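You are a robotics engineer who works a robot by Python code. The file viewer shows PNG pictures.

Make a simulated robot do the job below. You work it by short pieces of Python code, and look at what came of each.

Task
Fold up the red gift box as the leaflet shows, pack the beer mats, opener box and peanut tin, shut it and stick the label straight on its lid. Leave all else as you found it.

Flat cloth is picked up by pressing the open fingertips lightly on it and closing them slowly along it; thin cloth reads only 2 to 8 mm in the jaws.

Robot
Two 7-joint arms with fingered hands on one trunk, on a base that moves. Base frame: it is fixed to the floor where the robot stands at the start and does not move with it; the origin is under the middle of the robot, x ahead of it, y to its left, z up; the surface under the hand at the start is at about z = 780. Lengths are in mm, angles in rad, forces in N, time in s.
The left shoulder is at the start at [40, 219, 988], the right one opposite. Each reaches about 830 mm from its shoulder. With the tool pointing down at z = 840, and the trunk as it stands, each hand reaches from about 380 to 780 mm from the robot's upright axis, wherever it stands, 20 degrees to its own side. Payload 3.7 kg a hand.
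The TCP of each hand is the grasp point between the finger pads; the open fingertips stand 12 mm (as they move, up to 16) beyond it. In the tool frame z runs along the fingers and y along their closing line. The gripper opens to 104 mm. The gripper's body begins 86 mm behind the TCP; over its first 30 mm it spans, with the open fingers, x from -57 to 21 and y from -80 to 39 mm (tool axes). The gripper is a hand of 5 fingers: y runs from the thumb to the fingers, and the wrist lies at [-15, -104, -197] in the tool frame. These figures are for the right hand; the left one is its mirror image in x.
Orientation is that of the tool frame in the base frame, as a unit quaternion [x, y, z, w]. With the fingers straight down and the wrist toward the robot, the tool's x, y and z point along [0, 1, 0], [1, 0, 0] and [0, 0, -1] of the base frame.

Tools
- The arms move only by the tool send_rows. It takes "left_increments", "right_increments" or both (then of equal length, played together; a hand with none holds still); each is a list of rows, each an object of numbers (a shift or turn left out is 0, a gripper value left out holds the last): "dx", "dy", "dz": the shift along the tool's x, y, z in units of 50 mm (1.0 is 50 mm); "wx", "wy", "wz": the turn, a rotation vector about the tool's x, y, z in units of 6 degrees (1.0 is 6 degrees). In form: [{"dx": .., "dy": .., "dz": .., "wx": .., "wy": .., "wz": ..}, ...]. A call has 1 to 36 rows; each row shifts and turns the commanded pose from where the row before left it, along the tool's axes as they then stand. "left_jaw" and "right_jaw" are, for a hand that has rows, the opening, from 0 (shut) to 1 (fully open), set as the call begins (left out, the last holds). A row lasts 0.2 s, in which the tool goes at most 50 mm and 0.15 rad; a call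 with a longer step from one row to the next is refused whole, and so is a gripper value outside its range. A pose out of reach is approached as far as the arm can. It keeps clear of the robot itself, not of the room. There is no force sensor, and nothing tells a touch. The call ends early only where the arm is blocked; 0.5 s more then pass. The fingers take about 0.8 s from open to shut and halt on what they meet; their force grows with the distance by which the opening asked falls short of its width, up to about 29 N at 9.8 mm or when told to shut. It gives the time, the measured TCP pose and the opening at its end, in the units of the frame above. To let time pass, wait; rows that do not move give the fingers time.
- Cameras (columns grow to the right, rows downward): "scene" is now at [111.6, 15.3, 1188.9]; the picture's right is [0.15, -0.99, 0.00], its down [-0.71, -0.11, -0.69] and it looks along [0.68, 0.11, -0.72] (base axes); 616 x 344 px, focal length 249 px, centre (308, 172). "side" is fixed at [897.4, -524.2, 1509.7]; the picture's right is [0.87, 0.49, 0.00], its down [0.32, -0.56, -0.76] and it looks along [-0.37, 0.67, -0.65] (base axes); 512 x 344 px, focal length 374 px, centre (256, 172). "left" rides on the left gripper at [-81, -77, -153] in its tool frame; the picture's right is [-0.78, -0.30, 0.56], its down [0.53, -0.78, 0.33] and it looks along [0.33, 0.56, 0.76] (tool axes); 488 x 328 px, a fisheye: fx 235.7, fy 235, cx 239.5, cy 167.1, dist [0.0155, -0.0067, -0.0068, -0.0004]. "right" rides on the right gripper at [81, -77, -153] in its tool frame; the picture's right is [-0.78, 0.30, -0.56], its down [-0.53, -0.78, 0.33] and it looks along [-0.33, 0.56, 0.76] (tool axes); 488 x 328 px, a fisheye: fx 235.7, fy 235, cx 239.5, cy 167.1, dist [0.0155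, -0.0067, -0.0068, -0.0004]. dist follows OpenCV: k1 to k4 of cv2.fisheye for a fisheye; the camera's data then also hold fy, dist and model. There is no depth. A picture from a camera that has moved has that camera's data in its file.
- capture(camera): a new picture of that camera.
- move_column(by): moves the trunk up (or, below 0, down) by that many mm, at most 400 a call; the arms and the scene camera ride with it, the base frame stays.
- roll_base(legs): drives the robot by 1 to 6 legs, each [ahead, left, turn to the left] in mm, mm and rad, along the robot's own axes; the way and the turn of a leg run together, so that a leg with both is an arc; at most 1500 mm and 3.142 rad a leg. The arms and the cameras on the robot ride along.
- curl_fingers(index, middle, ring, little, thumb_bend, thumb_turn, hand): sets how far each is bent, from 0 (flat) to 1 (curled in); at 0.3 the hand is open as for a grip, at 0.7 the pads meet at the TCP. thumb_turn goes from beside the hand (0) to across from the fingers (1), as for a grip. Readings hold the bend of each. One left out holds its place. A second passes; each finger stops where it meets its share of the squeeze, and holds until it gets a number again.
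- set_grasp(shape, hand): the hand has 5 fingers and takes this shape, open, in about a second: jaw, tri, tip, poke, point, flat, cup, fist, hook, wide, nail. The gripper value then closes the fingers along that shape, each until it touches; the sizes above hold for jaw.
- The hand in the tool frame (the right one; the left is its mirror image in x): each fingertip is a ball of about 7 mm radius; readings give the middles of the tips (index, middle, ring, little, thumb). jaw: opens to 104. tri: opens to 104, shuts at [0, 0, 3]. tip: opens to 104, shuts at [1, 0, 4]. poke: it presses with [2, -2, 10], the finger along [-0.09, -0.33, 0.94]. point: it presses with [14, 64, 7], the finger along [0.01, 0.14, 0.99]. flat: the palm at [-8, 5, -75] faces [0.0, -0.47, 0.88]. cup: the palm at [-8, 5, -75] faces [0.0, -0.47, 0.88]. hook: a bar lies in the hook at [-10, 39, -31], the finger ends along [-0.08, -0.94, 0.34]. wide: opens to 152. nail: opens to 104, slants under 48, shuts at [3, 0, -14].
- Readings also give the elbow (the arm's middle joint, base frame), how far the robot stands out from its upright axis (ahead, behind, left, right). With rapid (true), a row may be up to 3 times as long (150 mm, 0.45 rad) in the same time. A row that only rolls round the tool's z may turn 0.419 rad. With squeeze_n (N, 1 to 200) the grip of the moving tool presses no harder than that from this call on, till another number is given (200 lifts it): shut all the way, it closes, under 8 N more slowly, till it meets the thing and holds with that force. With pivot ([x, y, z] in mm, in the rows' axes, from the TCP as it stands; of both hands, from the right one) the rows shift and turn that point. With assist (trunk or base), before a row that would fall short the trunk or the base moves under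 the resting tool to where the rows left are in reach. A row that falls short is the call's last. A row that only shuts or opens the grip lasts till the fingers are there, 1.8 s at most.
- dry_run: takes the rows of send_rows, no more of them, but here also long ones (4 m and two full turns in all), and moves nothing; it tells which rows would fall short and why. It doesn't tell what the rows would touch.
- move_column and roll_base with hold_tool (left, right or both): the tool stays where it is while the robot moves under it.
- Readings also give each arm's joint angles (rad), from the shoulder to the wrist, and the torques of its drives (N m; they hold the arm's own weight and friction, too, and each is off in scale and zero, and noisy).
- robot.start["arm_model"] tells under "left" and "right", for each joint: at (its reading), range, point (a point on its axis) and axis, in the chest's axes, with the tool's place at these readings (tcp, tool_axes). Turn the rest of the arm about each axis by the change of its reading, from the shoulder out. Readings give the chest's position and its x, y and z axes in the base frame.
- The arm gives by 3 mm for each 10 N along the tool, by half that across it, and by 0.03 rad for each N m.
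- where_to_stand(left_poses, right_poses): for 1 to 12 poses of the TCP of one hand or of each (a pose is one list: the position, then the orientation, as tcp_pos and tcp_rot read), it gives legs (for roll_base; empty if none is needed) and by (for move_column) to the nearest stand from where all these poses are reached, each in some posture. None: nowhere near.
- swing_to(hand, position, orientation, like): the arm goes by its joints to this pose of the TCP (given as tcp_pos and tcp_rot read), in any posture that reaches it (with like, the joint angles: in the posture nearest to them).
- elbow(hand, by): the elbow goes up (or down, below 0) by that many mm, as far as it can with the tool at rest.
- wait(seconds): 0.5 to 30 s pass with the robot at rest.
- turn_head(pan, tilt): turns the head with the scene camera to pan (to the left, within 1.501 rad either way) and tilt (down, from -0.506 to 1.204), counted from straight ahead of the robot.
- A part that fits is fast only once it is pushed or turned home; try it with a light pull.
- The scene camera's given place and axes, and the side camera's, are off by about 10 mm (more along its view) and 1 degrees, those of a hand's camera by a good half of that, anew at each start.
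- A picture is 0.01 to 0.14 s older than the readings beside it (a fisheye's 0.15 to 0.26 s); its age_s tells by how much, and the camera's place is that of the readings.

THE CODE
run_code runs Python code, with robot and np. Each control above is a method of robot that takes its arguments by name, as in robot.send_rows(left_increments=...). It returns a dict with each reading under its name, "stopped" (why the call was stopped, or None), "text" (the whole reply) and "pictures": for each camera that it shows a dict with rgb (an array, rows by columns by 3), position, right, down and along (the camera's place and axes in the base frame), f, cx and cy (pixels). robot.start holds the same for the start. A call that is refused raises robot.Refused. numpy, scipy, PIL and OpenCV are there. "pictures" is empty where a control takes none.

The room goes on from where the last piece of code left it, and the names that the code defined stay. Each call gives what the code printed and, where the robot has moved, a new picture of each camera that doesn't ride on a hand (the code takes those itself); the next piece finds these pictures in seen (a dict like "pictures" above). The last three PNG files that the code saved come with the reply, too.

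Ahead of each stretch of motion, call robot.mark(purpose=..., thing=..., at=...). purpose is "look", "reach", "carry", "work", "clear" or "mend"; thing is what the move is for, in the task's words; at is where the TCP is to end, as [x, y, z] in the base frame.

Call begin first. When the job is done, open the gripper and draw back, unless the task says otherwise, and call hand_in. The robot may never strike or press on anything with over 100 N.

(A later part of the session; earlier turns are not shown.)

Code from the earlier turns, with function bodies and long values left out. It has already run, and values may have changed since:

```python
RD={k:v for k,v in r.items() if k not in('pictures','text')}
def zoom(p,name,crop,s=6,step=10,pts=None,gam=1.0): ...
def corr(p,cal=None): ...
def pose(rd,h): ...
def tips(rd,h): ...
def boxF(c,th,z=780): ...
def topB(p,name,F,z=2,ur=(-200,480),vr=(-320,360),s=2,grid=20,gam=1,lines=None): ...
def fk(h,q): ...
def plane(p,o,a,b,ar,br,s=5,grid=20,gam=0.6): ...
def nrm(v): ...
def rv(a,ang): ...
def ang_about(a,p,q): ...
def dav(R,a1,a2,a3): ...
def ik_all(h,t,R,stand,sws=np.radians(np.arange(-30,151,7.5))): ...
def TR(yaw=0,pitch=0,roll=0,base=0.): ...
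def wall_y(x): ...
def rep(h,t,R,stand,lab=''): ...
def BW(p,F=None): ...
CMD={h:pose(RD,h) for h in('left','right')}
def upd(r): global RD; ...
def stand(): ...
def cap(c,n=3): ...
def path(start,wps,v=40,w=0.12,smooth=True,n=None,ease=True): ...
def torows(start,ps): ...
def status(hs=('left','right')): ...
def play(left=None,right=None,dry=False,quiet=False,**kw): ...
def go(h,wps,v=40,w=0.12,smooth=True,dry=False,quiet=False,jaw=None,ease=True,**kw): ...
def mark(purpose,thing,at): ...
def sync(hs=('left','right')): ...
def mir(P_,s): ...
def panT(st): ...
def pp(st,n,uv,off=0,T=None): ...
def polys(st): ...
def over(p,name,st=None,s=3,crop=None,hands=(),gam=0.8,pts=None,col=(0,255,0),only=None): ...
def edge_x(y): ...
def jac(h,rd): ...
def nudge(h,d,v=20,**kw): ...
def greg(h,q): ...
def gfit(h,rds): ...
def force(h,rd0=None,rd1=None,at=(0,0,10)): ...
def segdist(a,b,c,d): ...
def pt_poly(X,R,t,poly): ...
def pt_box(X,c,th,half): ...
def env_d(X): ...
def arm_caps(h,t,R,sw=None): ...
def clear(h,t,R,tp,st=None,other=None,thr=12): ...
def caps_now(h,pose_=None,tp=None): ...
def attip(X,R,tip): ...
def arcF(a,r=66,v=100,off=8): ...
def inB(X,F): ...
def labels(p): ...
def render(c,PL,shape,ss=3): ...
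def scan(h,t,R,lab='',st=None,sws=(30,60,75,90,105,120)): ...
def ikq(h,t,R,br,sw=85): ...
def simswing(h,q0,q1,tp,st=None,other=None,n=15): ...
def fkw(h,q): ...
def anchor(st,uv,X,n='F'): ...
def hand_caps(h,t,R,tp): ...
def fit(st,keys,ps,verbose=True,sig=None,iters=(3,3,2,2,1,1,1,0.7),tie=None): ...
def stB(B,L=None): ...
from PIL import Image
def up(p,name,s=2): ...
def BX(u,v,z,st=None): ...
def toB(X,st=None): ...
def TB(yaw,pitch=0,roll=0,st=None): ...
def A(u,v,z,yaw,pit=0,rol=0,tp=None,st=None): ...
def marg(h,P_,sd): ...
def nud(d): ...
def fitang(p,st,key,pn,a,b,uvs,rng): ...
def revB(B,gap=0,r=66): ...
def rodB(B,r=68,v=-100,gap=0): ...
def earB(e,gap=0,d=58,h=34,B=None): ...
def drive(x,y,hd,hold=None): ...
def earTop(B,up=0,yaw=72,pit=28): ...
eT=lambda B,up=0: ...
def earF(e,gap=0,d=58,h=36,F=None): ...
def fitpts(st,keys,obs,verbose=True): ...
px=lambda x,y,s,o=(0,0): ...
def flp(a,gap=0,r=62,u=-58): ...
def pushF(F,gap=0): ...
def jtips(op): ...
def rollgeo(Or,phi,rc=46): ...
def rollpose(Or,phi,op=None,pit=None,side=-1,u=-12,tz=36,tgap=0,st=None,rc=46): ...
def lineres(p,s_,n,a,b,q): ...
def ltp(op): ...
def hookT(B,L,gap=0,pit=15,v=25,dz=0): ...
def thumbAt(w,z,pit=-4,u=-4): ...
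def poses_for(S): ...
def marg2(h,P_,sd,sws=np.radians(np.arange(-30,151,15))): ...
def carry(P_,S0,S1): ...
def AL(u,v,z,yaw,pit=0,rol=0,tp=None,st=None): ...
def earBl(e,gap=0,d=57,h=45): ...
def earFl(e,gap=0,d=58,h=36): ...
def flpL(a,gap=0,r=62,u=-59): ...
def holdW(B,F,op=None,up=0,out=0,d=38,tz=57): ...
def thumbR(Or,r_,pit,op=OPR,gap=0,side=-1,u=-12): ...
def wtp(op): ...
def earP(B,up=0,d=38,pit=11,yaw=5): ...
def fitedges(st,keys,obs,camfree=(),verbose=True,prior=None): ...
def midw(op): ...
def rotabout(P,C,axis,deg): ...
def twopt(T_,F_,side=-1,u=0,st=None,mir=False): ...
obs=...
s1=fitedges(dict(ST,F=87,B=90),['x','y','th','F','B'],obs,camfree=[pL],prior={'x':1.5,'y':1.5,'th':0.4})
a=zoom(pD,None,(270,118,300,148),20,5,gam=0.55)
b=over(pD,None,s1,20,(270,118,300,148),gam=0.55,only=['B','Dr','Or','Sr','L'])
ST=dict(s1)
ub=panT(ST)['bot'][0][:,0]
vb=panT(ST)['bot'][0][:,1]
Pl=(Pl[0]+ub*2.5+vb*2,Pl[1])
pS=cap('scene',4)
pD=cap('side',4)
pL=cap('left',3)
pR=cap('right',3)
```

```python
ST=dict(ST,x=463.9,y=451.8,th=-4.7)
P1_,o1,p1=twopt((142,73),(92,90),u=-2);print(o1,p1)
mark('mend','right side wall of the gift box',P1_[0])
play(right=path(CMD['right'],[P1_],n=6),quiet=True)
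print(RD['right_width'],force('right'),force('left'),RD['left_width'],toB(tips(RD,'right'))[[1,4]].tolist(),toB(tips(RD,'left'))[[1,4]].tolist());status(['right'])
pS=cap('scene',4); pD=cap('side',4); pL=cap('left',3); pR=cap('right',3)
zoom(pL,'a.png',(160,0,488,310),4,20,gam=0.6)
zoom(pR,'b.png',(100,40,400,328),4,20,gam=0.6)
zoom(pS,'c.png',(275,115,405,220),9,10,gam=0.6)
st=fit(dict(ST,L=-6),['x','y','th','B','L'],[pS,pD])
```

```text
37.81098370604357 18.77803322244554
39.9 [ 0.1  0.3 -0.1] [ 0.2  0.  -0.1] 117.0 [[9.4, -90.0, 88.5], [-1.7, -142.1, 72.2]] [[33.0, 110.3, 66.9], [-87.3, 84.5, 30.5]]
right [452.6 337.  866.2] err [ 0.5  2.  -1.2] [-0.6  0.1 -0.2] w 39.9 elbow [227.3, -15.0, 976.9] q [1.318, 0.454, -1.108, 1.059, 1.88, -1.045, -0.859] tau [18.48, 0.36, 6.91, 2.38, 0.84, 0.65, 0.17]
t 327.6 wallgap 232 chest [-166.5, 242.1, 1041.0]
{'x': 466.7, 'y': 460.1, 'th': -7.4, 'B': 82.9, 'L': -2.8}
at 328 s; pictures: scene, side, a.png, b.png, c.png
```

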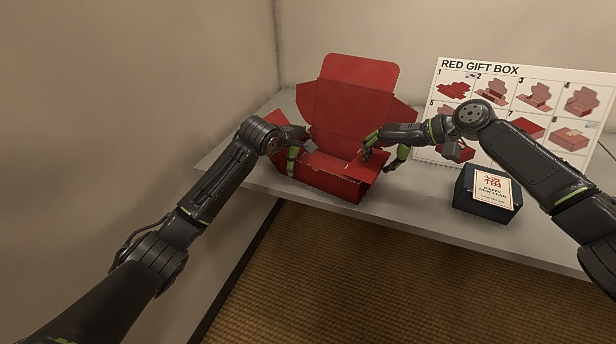

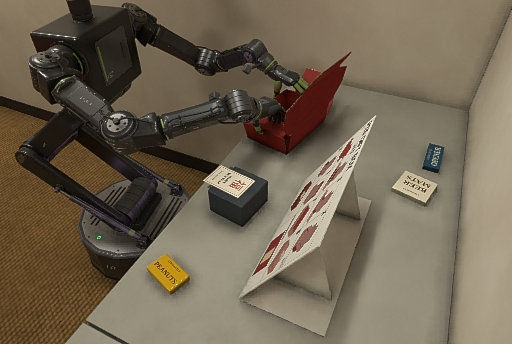

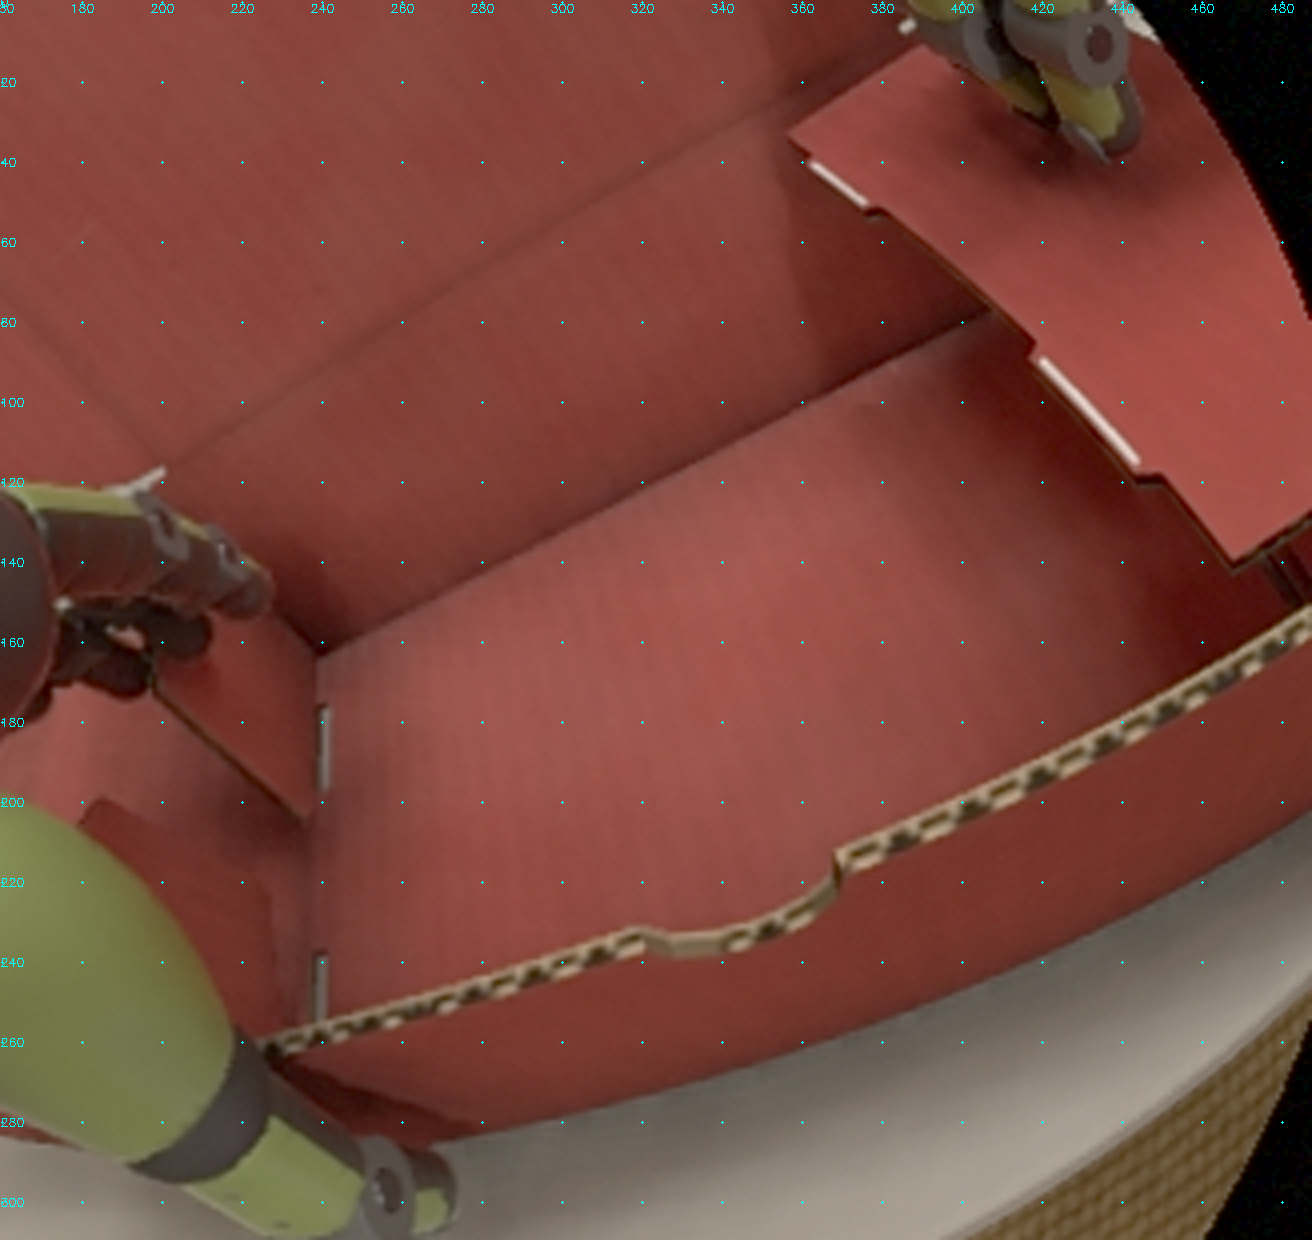

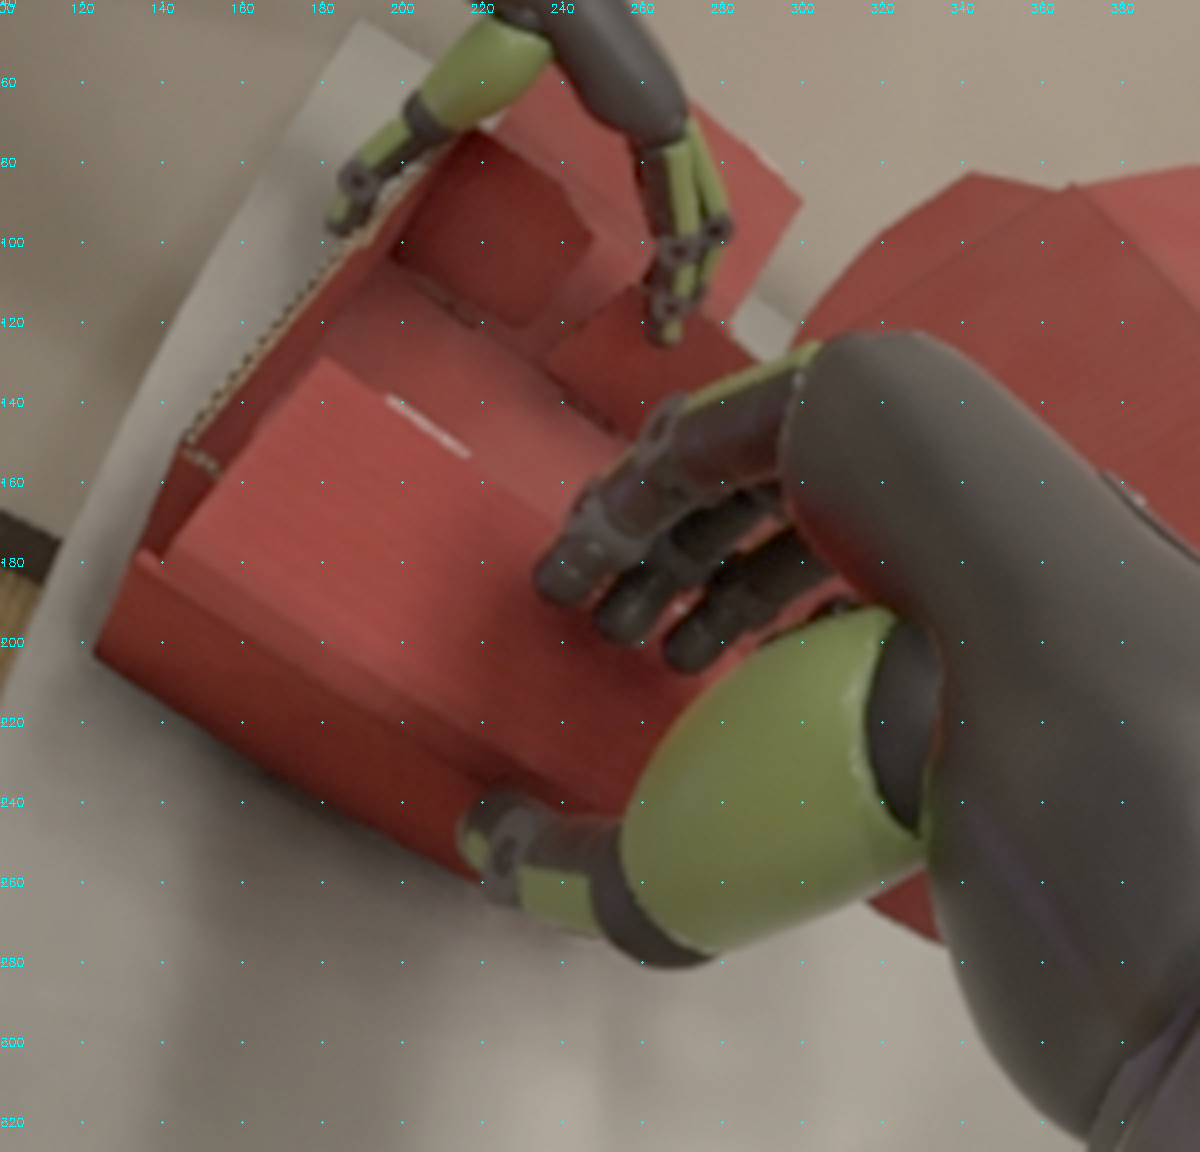

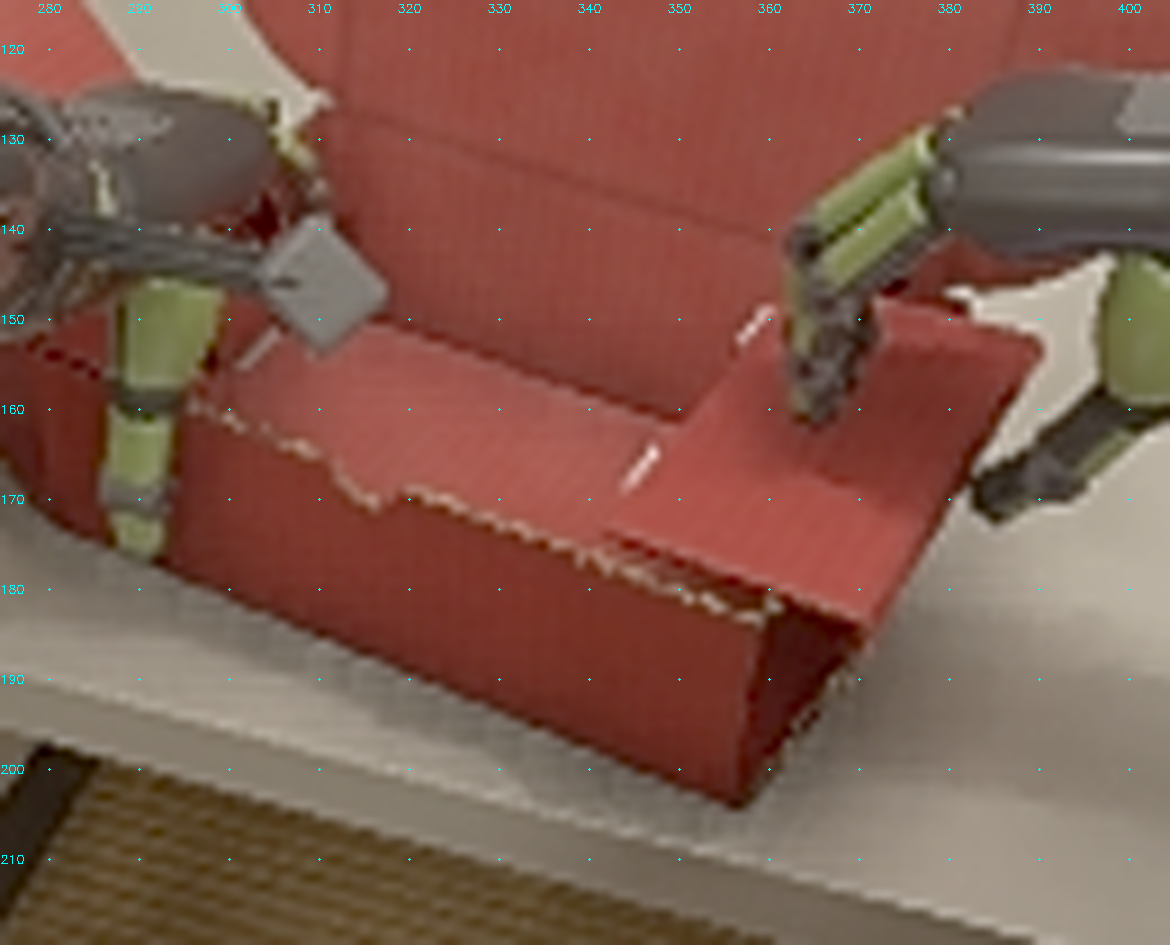

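```python
obs=[(pL,'F',(-153,-117),(-153,117),0,[(230,261.5),(280,246.5),(318,234.5),(372,214),(440,182),(486,155)]),
(pL,'bot',(-77.5,-117),(-77.5,117),-1,[(280,283),(360,261),(440,228),(486,202)]),
(pL,'bot',(75.2,-117),(75.2,117),1.3,[(250,158),(320,122),(400,81)]),(pL,'bot',(75.2,115.7),None,1.3,(239,163.5)),
(pL,'bot',(56,114.5),None,1.3,(240.5,176)),(pL,'bot',(25,114.5),None,1.3,(240.5,197.5)),(pL,'bot',(-25,114.5),None,1.3,(239.7,237.5)),
(pL,'B',(153,-117),(153,117),1.3,[(215,106),(290,61),(350,26)]),
(pS,'F',(-153,-117),(-153,117),0,[(297,159.7),(309,164.7),(321,169),(340,176.3),(358,183.3)]),
(pS,'bot',(-77.5,-117),(-77.5,117),-1,[(284,173.8),(320,189),(354,203.7)]),
(pS,'bot',(75.2,-117),(75.2,117),1.3,[(320,150.7),(348,160.3)]),(pS,'B',(153,-117),(153,117),1.3,[(316,127.5),(340,135),(358,141)]),
(pS,'Or',(-76.5,-198),None,0,(371.3,186)),(pS,'Or',(76.5,-198),None,0,(390.5,153)),(pS,'Ir',(-71,-279),None,-1.3,(341,173)),
(pL,'Ir',(71,-279),None,-1.3,(356.5,33)),(pL,'Ir',(-71,-279),None,-1.3,(467.5,139.5)),
(pR,'Or',(-76.5,-120.3),None,-1.3,(122.7,203)),(pR,'Or',(-76.5,-198),None,-1.3,(134,178)),(pR,'F',(-153,-117),None,0,(145.5,150)),(pR,'Ir',(-71,-279),None,-1.3,(180.5,128.5))]
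s1=fitedges(dict(ST,x=466.7,y=458,th=-7.4,F=85,B=83,Or=74,Sr=35,Ir=72,L=-2.8),['x','y','th','F','B','Or','Ir','Sr'],obs,camfree=[pL,pR],prior={'Sr':10})
ST=dict(s1,eBl=83,eFl=81,Ol=52,eBr=88,eFr=88)
print(toB(tips(RD,'left')).tolist());print(toB(tips(RD,'right')).tolist())
print(toB([pp(ST,'Ir',(0,-204)),pp(ST,'Ir',(0,-279)),pp(ST,'eBr',(151,-166)),pp(ST,'eFr',(-151,-166))]).tolist())
PH=(BX(-76,52,-2.5),TB(0,0));print(PH[0],BX(-136,52,0),edge_x(BX(-136,52,0)[1]))
oth=caps_now('right',pose(RD,'right'),RD['right_fingertips'])
print(clear('left',*PH,ltp(104),ST,oth));rep('left',*PH,stand())
```

```text
{'x': 468.8, 'y': 461.1, 'th': -7.9, 'F': 85.1, 'B': 80.6, 'Or': 73.0, 'Ir': 78.3, 'Sr': 33.9} [-0.4  0.1 -0.6 -0.4  1.1  1.8 -0.2 -0.2  0.2  2.7 -1.3  0.4] res [-0.9  0.3  0.1  0.1  0.2  0.   0.1  0.3  0.3 -0.1  0.4  0.  -0.3  0.7
  0.4 -0.2 -0.8 -0.5 -1.1 -0.3  0.1  1.7 -1.   0.2  0.2 -0.2  0.  -0.1
 -0.2  0.4  0.3 -0.2  0.3  0.5 -0.1 -0.3 -0.8 -1.   0.3  0.3  0.1  0.4
  0.7 -0.9  0.1  0.4  0.1 -0.3  0.2  0.7  0.7 -0.  -0.6 -0.4 -0.3 -0.1
 -0.6  0.1 -0.8 -0.1  0.4  0.6 -0.4 -0.3  0.2  0.9 -0.4  0.1]
[[25.7, 85.4, 67.1], [23.3, 102.0, 66.9], [19.0, 118.2, 69.2], [6.5, 131.4, 85.3], [-95.4, 69.7, 30.4]]
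[[-6.1, -100.2, 88.7], [10.7, -99.3, 88.4], [27.0, -99.2, 93.2], [42.6, -99.9, 104.5], [2.5, -151.9, 72.1]]
[[0.0, -141.3, 80.0], [0.0, -66.6, 73.2], [40.4, -118.7, 81.5], [-34.1, -118.7, 78.4]]
[400.60420862 523.0133212  778.62516171] [341.16429423 531.22255668 781.02412607] 348.20808870222214
f1/table:-13 f0/table:-12 f2/table:-9 f0/bot:-8 f1/bot:-7 f2/bot:-6 ft/table:-3
           l wristloc [526. 190. -65.] d=493  sw -30..135 best 82 m=1.00 q=[ 1.3  0.6 -1.4  1.4  1.1 -1.   0.5] wallgap 166..438
at 328 s; pictures: none, as the robot has not moved
```

```python
ub=panT(ST)['bot'][0][:,0];vb=panT(ST)['bot'][0][:,1]
PH=(BX(-77,50,0),TB(0,0))
W=[(BX(-62,58,52),TB(2,8)),(BX(-77,50,25),TB(0,0)),PH]
ps=path(CMD['left'],W,v=45)
for t,R in ps[::2]: print(toB(t),clear('left',t+[0,0,0],R,ltp(104),ST,oth,thr=8))
mark('reach','floor of the gift box',PH[0])
play(left=ps,left_jaw=104/152,squeeze_n=200)
print(force('left'),toB(tips(RD,'left')).tolist())
pS=cap('scene',4); pD=cap('side',4); pL=cap('left',3); pR=cap('right',3)
zoom(pL,'a.png',(100,0,488,328),3,20,gam=0.6)
zoom(pR,'b.png',(100,40,400,328),4,20,gam=0.6)
zoom(pS,'c.png',(270,115,400,220),9,10,gam=0.6)
st=fit(dict(ST,B=82),['x','y','th','B','L'],[pS,pD])
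```

```text
[-42.7  73.4  51.4] pt/F:-1 ft/F:7
[-68.2  54.5  47.8] 
[-77.  50.  -0.] f1/table:-11 f0/table:-10 f2/bot:-8 f1/bot:-7 f2/table:-7 f0/bot:-6 ft/table:-0
left [401.4 521.5 790.3] err [2.1 0.3 9.2] [-0.2 -1.9  0.1] w 97.5 elbow [33.4, 625.5, 871.2] q [0.916, 0.37, -0.62, 1.422, 0.667, -1.344, 0.171] tau [6.02, 1.85, -0.35, -0.66, -0.07, -1.02, -0.06]
t 329.3 wallgap 228 chest [-170.2, 240.3, 1041.5]
[-0.6  0.2 16.7] [[-16.9, 43.3, 8.6], [-15.9, 62.8, 8.4], [-15.1, 79.6, 11.0], [-21.5, 93.7, 28.0], [-134.8, 50.5, 5.9]]
{'x': 474.1, 'y': 461.1, 'th': -9.5, 'B': 82.5, 'L': -2.4}
at 330 s; pictures: scene, side, a.png, b.png, c.png
```

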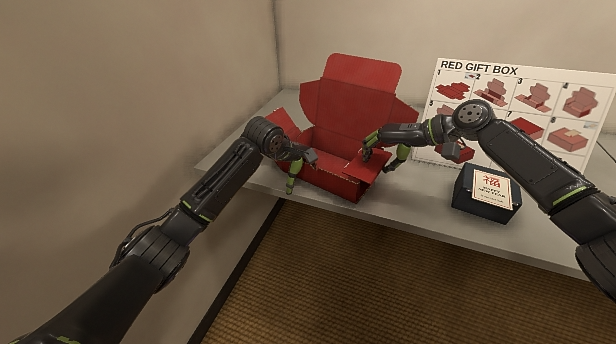

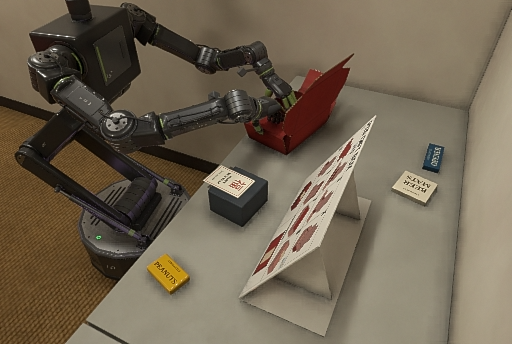

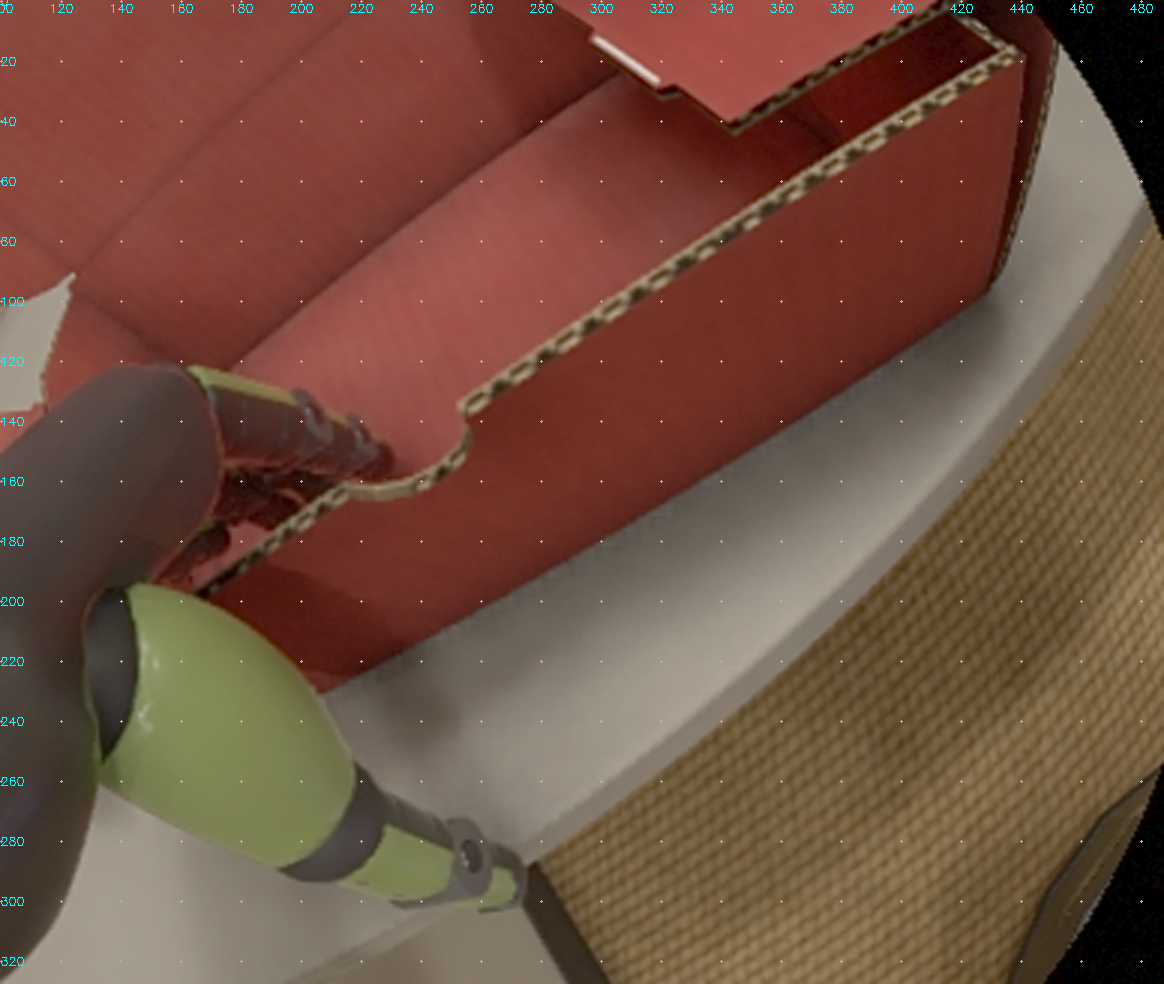

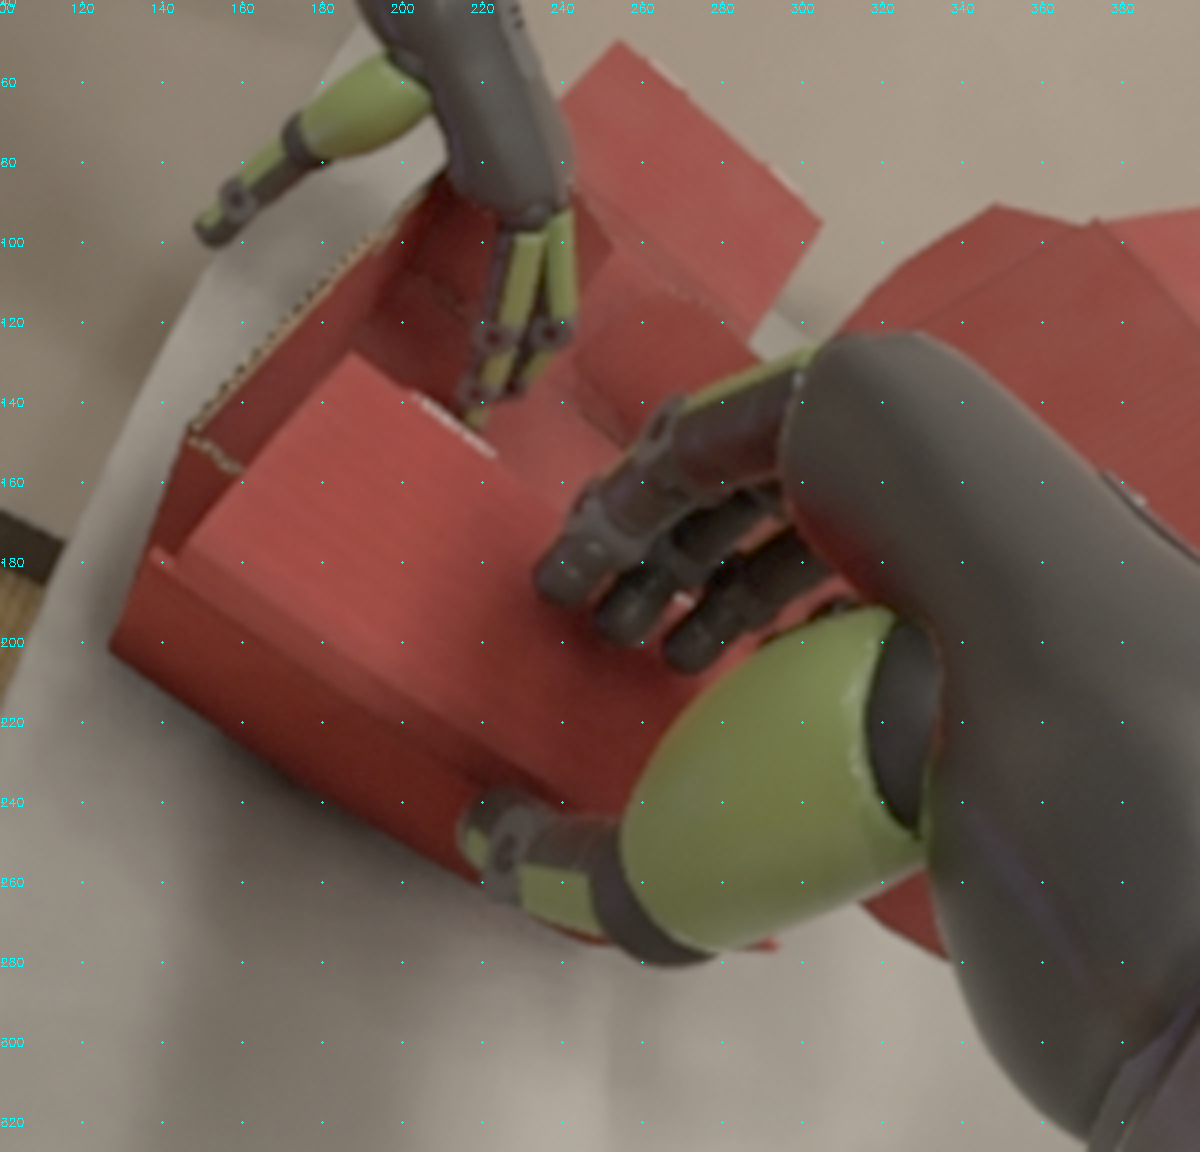

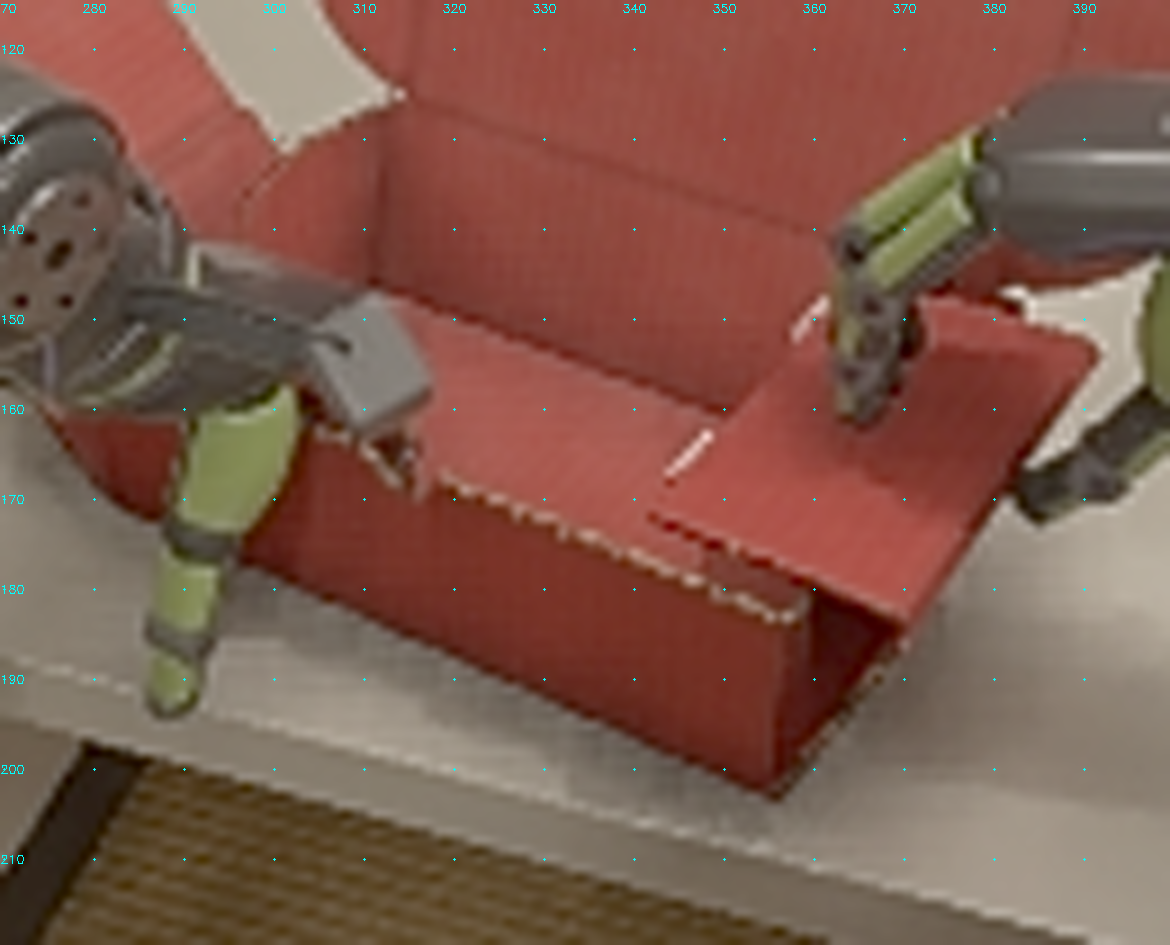

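```python
obs=[(pL,'F',(-153,-117),(-153,117),0,[(180,188),(210,165.5),(258,133.5),(320,92),(380,52),(430,21)]),
(pL,'bot',(-78,-117),(-78,117),-1,[(215,226),(300,178),(360,141),(420,103)]),
(pL,'bot',(75.2,-117),(75.2,117),1.3,[(182,118),(240,69),(300,27)]),
(pL,'B',(153,-117),(153,117),1.3,[(135,81),(175,41),(210,9)]),(pL,'F',(-153,-117),None,0,(437,17)),(pL,'Ir',(-71,-279),None,0,(344,42)),
(pL,'Or',(-76.5,-120.3),(-76.5,-198),0,[(434,88),(443,55),(450,22)]),
(pS,'F',(-153,-117),(-153,117),0,[(320,168.3),(340,176.3),(356,183.3)]),
(pS,'bot',(-78,-117),(-78,117),-1,[(284,171.5),(320,187.7),(353,203)]),
(pS,'bot',(75.2,-117),(75.2,117),1.3,[(318,148.3),(348,160)]),(pS,'B',(153,-117),(153,117),1.3,[(318,126.3),(340,133.7),(358,140)]),
(pS,'Or',(-76.5,-198),None,0,(370.7,185.3)),(pS,'Or',(76.5,-198),None,0,(391.5,153)),(pS,'Ir',(-71,-279),None,-1.3,(341.5,171.3)),
(pR,'Or',(-76.5,-120.3),None,-1.3,(126.5,202)),(pR,'Or',(-76.5,-198),None,-1.3,(137,177)),(pR,'F',(-153,-117),None,0,(146.5,148)),(pR,'Ir',(-71,-279),None,-1.3,(187.5,127.5))]
s1=fitedges(dict(ST,x=475,y=461,th=-9.7,F=84,B=82),['x','y','th','F','B','Or','Ir','Sr'],obs,camfree=[pL,pR],prior={'Sr':10})
ST=dict(s1);ub=panT(ST)['bot'][0][:,0];vb=panT(ST)['bot'][0][:,1]
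print(toB(tips(RD,'right')).tolist())
def rgeo(Or,ze,Sr=45,rc=42,smax=90):
    """thumb and finger points (w,z) for a panel that lies on ears ze high"""
    o=np.radians(Or);H1=np.array([120.3+77.7*np.cos(o),77.7*np.sin(o)]);a=o+np.radians(Sr);H2=H1+6.3*np.array([np.cos(a),np.sin(a)])
    d=H2-np.array([115.6,ze]);s=min(np.arctan2(d[1],d[0])-np.arcsin(min(1,1.5/np.hypot(*d))),np.radians(smax))
    return H2+rc*np.array([-np.cos(s),-np.sin(s)])+8.5*np.array([-np.sin(s),np.cos(s)]),np.degrees(s),H2
for Or in(73,76,79,82,85,87,89,90): print(Or,[np.round(x,1) for x in rgeo(Or,75.5)])
```

```text
{'x': 474.4, 'y': 460.0, 'th': -10.5, 'F': 83.1, 'B': 80.4, 'Or': 72.2, 'Ir': 74.3, 'Sr': 34.5} [ 0.8  0.5  0.1 -1.  -0.8  4.8 -0.2 -0.   0.2  2.3 -2.   0.5] res [-0.7  0.4 -0.6 -0.6  0.4  0.5 -0.4  0.8  1.5  0.5 -0.4  0.6 -0.3  0.9
 -0.4  0.1  1.6 -0.6  0.1  0.   1.6  0.8  0.7 -0.4 -0.1 -0.4 -0.2  0.1
 -0.1  0.3 -0.1  0.  -0.1 -0.4 -1.6  0.7  0.6  1.  -0.2 -0.2 -0.6  0.2
  0.3  1.   0.6 -0.7 -0.5 -0.4  0.1  1.1  0.7  0.2 -0.3 -0.3  1.6 -0.4
 -0.   0.3  0.8 -0.7  0.2]
[[-7.4, -103.7, 91.0], [9.3, -102.0, 90.8], [25.5, -101.2, 95.6], [41.2, -101.2, 106.9], [3.5, -154.9, 74.4]]
73 [array([97.4, 83.4]), np.float64(6.7), array([140.1,  79.9])]
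76 [array([93. , 81.5]), np.float64(10.5), array([135.9,  80.8])]
79 [array([88.9, 78.5]), np.float64(15.5), array([131.6,  81.5])]
82 [array([85.3, 73.8]), np.float64(22.5), array([127.3,  82. ])]
85 [array([83.3, 66.1]), np.float64(33.6), array([123. ,  82.2])]
87 [array([84.7, 58.3]), np.float64(45.5), array([120.2,  82.3])]
89 [array([90.9, 48.4]), np.float64(63.5), array([117.3,  82.2])]
90 [array([96.7, 43.8]), np.float64(74.9), array([115.8,  82.2])]
at 330 s; pictures: none, as the robot has not moved
```

```python
def thw(Or,z): return 120.3+z/np.tan(np.radians(Or))+8.5/np.sin(np.radians(Or))
def rstep(Or,ze,press=2.5,push=1.5,zt=62,op=38.4,u=-14,n=3,Sr=45,go_=True,side=-1,jaw=False,smax=90):
    T_=np.array([thw(Or,zt)-push,zt])
    for rc in np.arange(20,70,0.25):
        F_,s,H2=rgeo(Or,ze,Sr,rc,smax);F_=F_-press*np.array([-np.sin(np.radians(s)),np.cos(np.radians(s))])
        if np.linalg.norm(F_-T_)>=op+15: break
    P,o_,p_=twopt(T_,F_,side,u);print('plan Or',Or,'s',round(s),'rc',rc,'op',round(o_),'pitch',round(p_),np.round(T_,1),np.round(F_,1))
    if go_:
        play(right=path(CMD['right'],[P],n=n),quiet=True,**({'right_jaw':op/104} if jaw else {}))
        print('   ',RD['right_width'],force('right'),force('left'),toB(tips(RD,'right'))[[1,4]].tolist())
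    return P
def look3():
    global pS,pD,pL,pR,st
    pS=cap('scene',4); pD=cap('side',4); pL=cap('left',3); pR=cap('right',3)
    zoom(pL,'a.png',(100,0,488,240),3,20,gam=0.6);zoom(pR,'b.png',(100,80,340,300),4,20,gam=0.6);zoom(pS,'c.png',(290,115,400,215),9,10,gam=0.6)
    st=fit(dict(ST),['x','y','th','B','L'],[pS,pD])
mark('work','right side wall of the gift box',rstep(77,75.5,go_=False)[0])
rstep(74,78,press=1,n=3);rstep(77,75.5,press=3,n=3)
look3()
```

```text
plan Or 77 s 12 rc 43.5 op 39 pitch 17 [141.8  62. ] [90.6 77.8]
plan Or 74 s 2 rc 40.5 op 38 pitch 27 [145.4  62. ] [98.  86.5]
    39.5 [-0.7 -0.4  1.7] [-1.7  1.1 17.1] [[-3.9, -98.8, 85.8], [-14.7, -147.0, 62.3]]
plan Or 77 s 12 rc 43.75 op 39 pitch 17 [141.8  62. ] [90.5 77.3]
    38.9 [1.  2.  7.8] [-0.2  0.8 16.2] [[-1.2, -88.7, 83.1], [-12.4, -141.5, 67.6]]
{'x': 474.7, 'y': 462.3, 'th': -10.2, 'B': 83.8, 'L': -2.2}
at 333 s; pictures: scene, side, a.png, b.png, c.png
```

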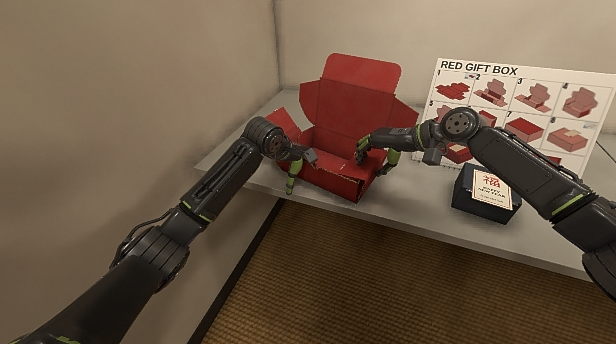

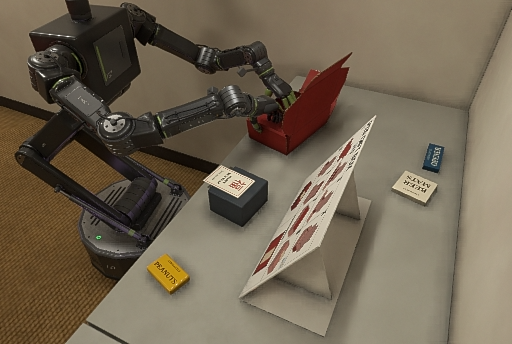

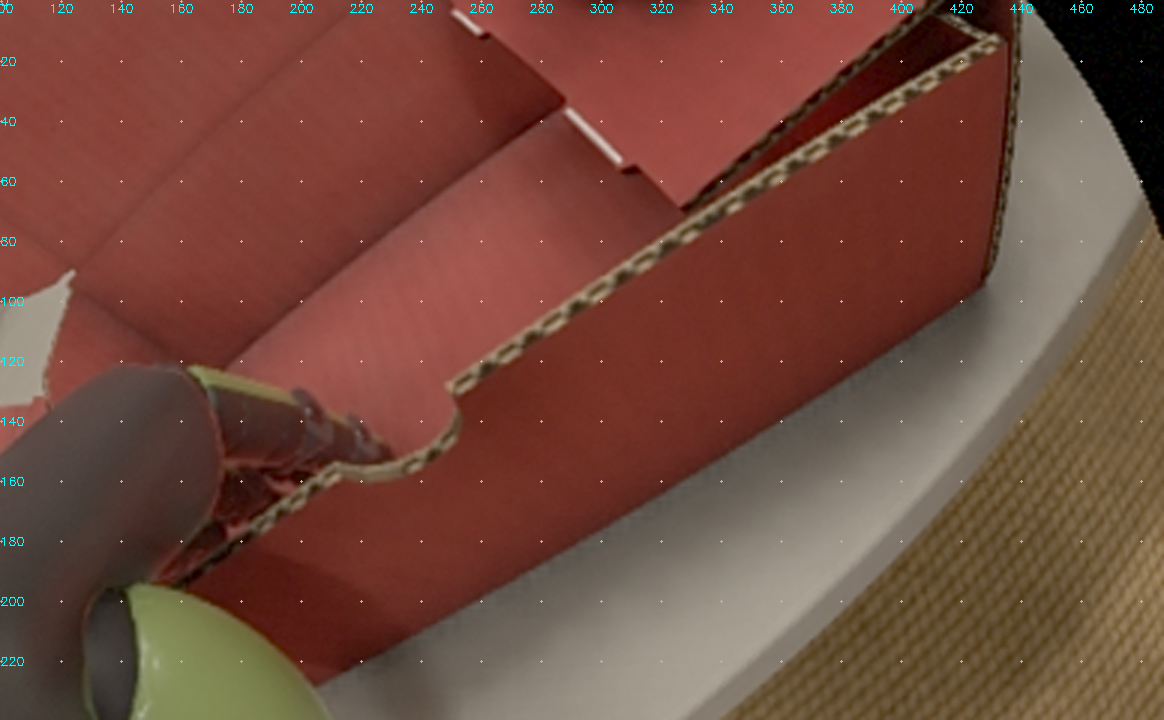

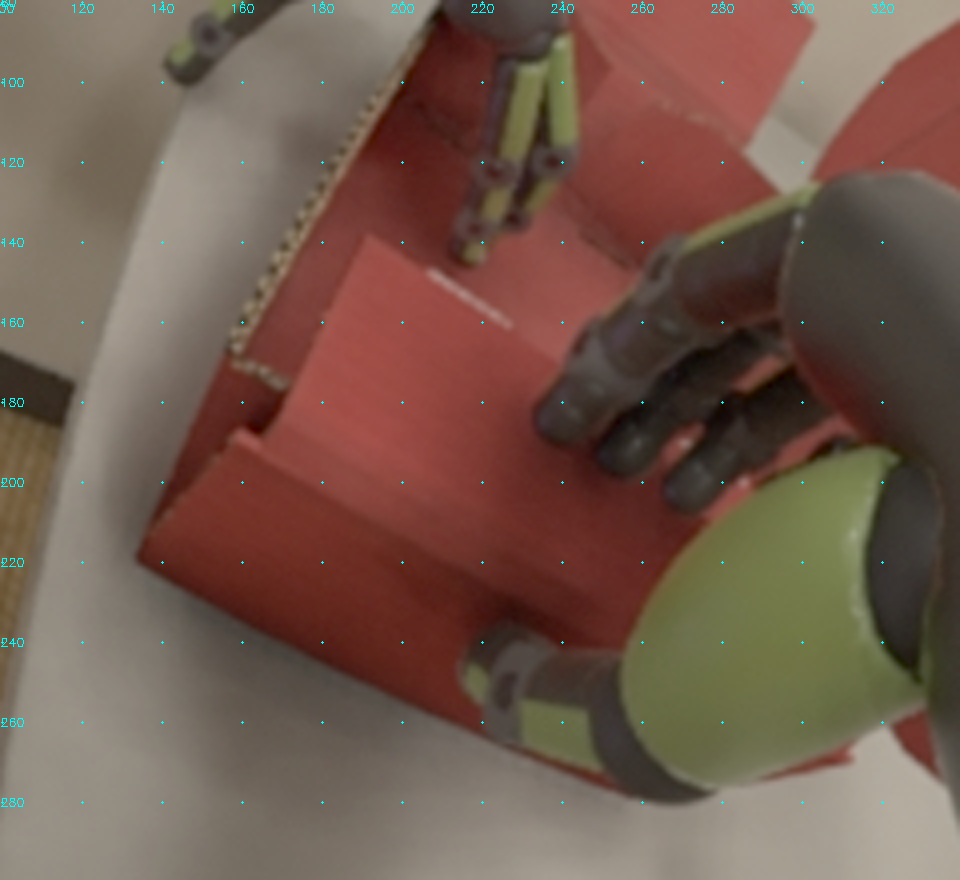

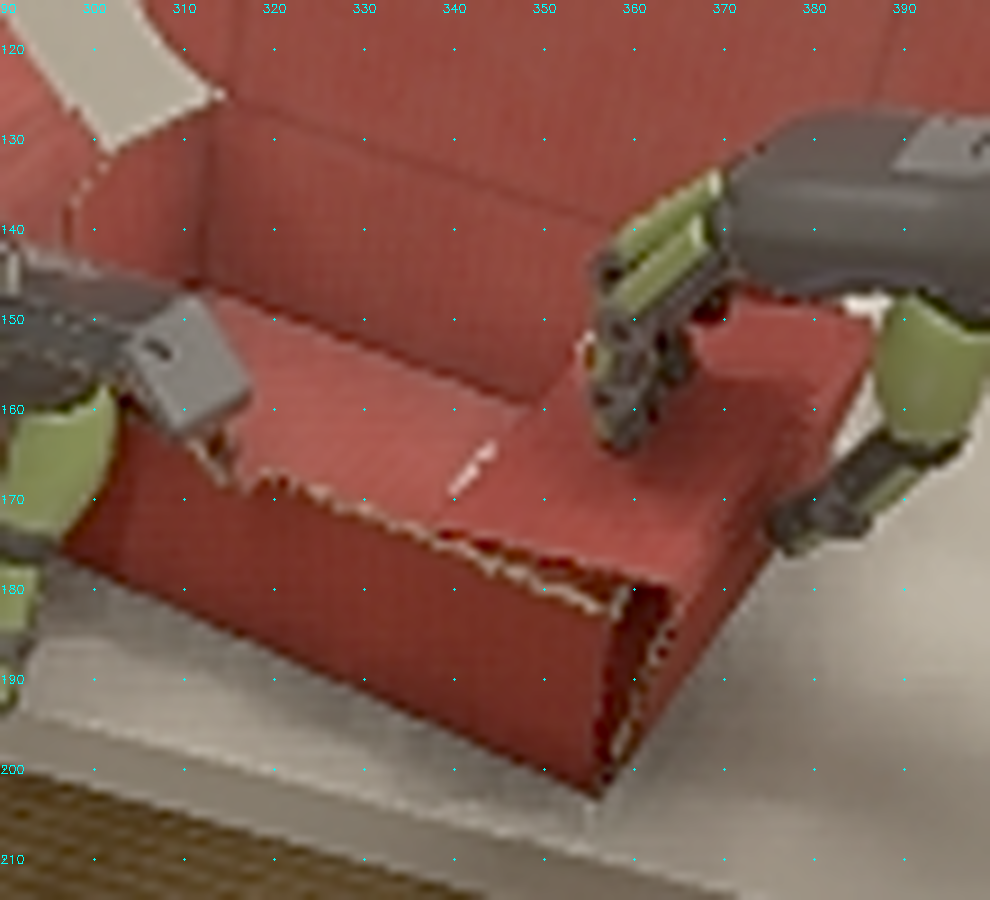

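```python
pL=cap('left',8)
obs=[(pL,'F',(-153,-117),(-153,117),0,[(180,178),(208,158),(254,127),(320,83),(380,44),(425,17.5)]),
(pL,'bot',(-78,-117),(-78,117),-1,[(215,224),(300,176),(360,138.5),(420,100.5)]),
(pL,'bot',(75.2,-117),(75.2,117),1.3,[(182,116),(240,68),(280,40)]),
(pL,'B',(153,-117),(153,117),1.3,[(135,80),(175,40),(208,9)]),(pL,'F',(-153,-117),None,0,(431,13.5)),(pL,'Ir',(-71,-279),None,0,(326.5,68.5)),
(pL,'Or',(-76.5,-120.3),(-76.5,-198),0,[(431,85),(436,50),(438.5,15)]),(pL,'Ir',(-74,-204),(-71,-279),0,[(350,50),(380,26),(405,6)]),
(pS,'F',(-153,-117),(-153,117),0,[(320,168),(340,175.7),(356,182.3)]),
(pS,'bot',(-78,-117),(-78,117),-1,[(300,178.5),(320,187.7),(353,202.5)]),
(pS,'bot',(75.2,-117),(75.2,117),1.3,[(318,148),(346,159)]),(pS,'B',(153,-117),(153,117),1.3,[(318,126.3),(340,133.7),(355,139)]),
(pR,'Or',(-76.5,-120.3),None,-1.3,(133.5,219)),(pR,'Or',(-76.5,-198),None,-1.3,(157,188)),(pR,'F',(-153,-117),None,0,(157.5,167)),(pR,'Ir',(-71,-279),None,-1.3,(191,138))]
s1=fitedges(dict(ST,F=84,B=82,Or=80,Ir=75),['x','y','th','F','B','Or','Ir','Sr'],obs,camfree=[pL,pR],prior={'Sr':10})
a=zoom(pL,None,(340,0,450,70),10,10,gam=0.5);b=over(pL,None,s1,10,(340,0,450,70),gam=0.5,only=['F','eFr','Ir','Or','eBr'])
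Image.fromarray(np.vstack([a,b])).save('a.png')
zoom(pR,'b.png',(140,150,210,215),14,10,gam=0.6)
```

```text
{'x': 475.7, 'y': 461.9, 'th': -11.1, 'F': 84.2, 'B': 81.4, 'Or': 80.8, 'Ir': 75.1, 'Sr': 35.5} [ 0.8  0.3 -0.2 -2.6  1.8  2.2  0.4  0.2  0.2  1.2 -1.6  1.5] res [ 0.5  0.4 -0.6 -0.7  0.  -0.3 -1.1  0.2  1.7  1.2 -0.3  0.2 -0.7  0.5
 -0.7  0.5  1.  -0.3  0.5  0.3  1.3  0.6  0.4 -0.1 -0.2  0.1 -0.8 -0.
  0.1 -0.3 -0.1  0.4  0.2  0.1 -0.1 -0.  -0.2 -0.6 -0.3  0.7  0.9 -0.2
 -0.2  0.1 -0.6  0.1  1.1  0.4 -0.3 -0.9  0.6  0.7  0.5  0.3  0.3  0.4
 -0.5  0.5]
at 333 s; pictures: a.png, b.png
```

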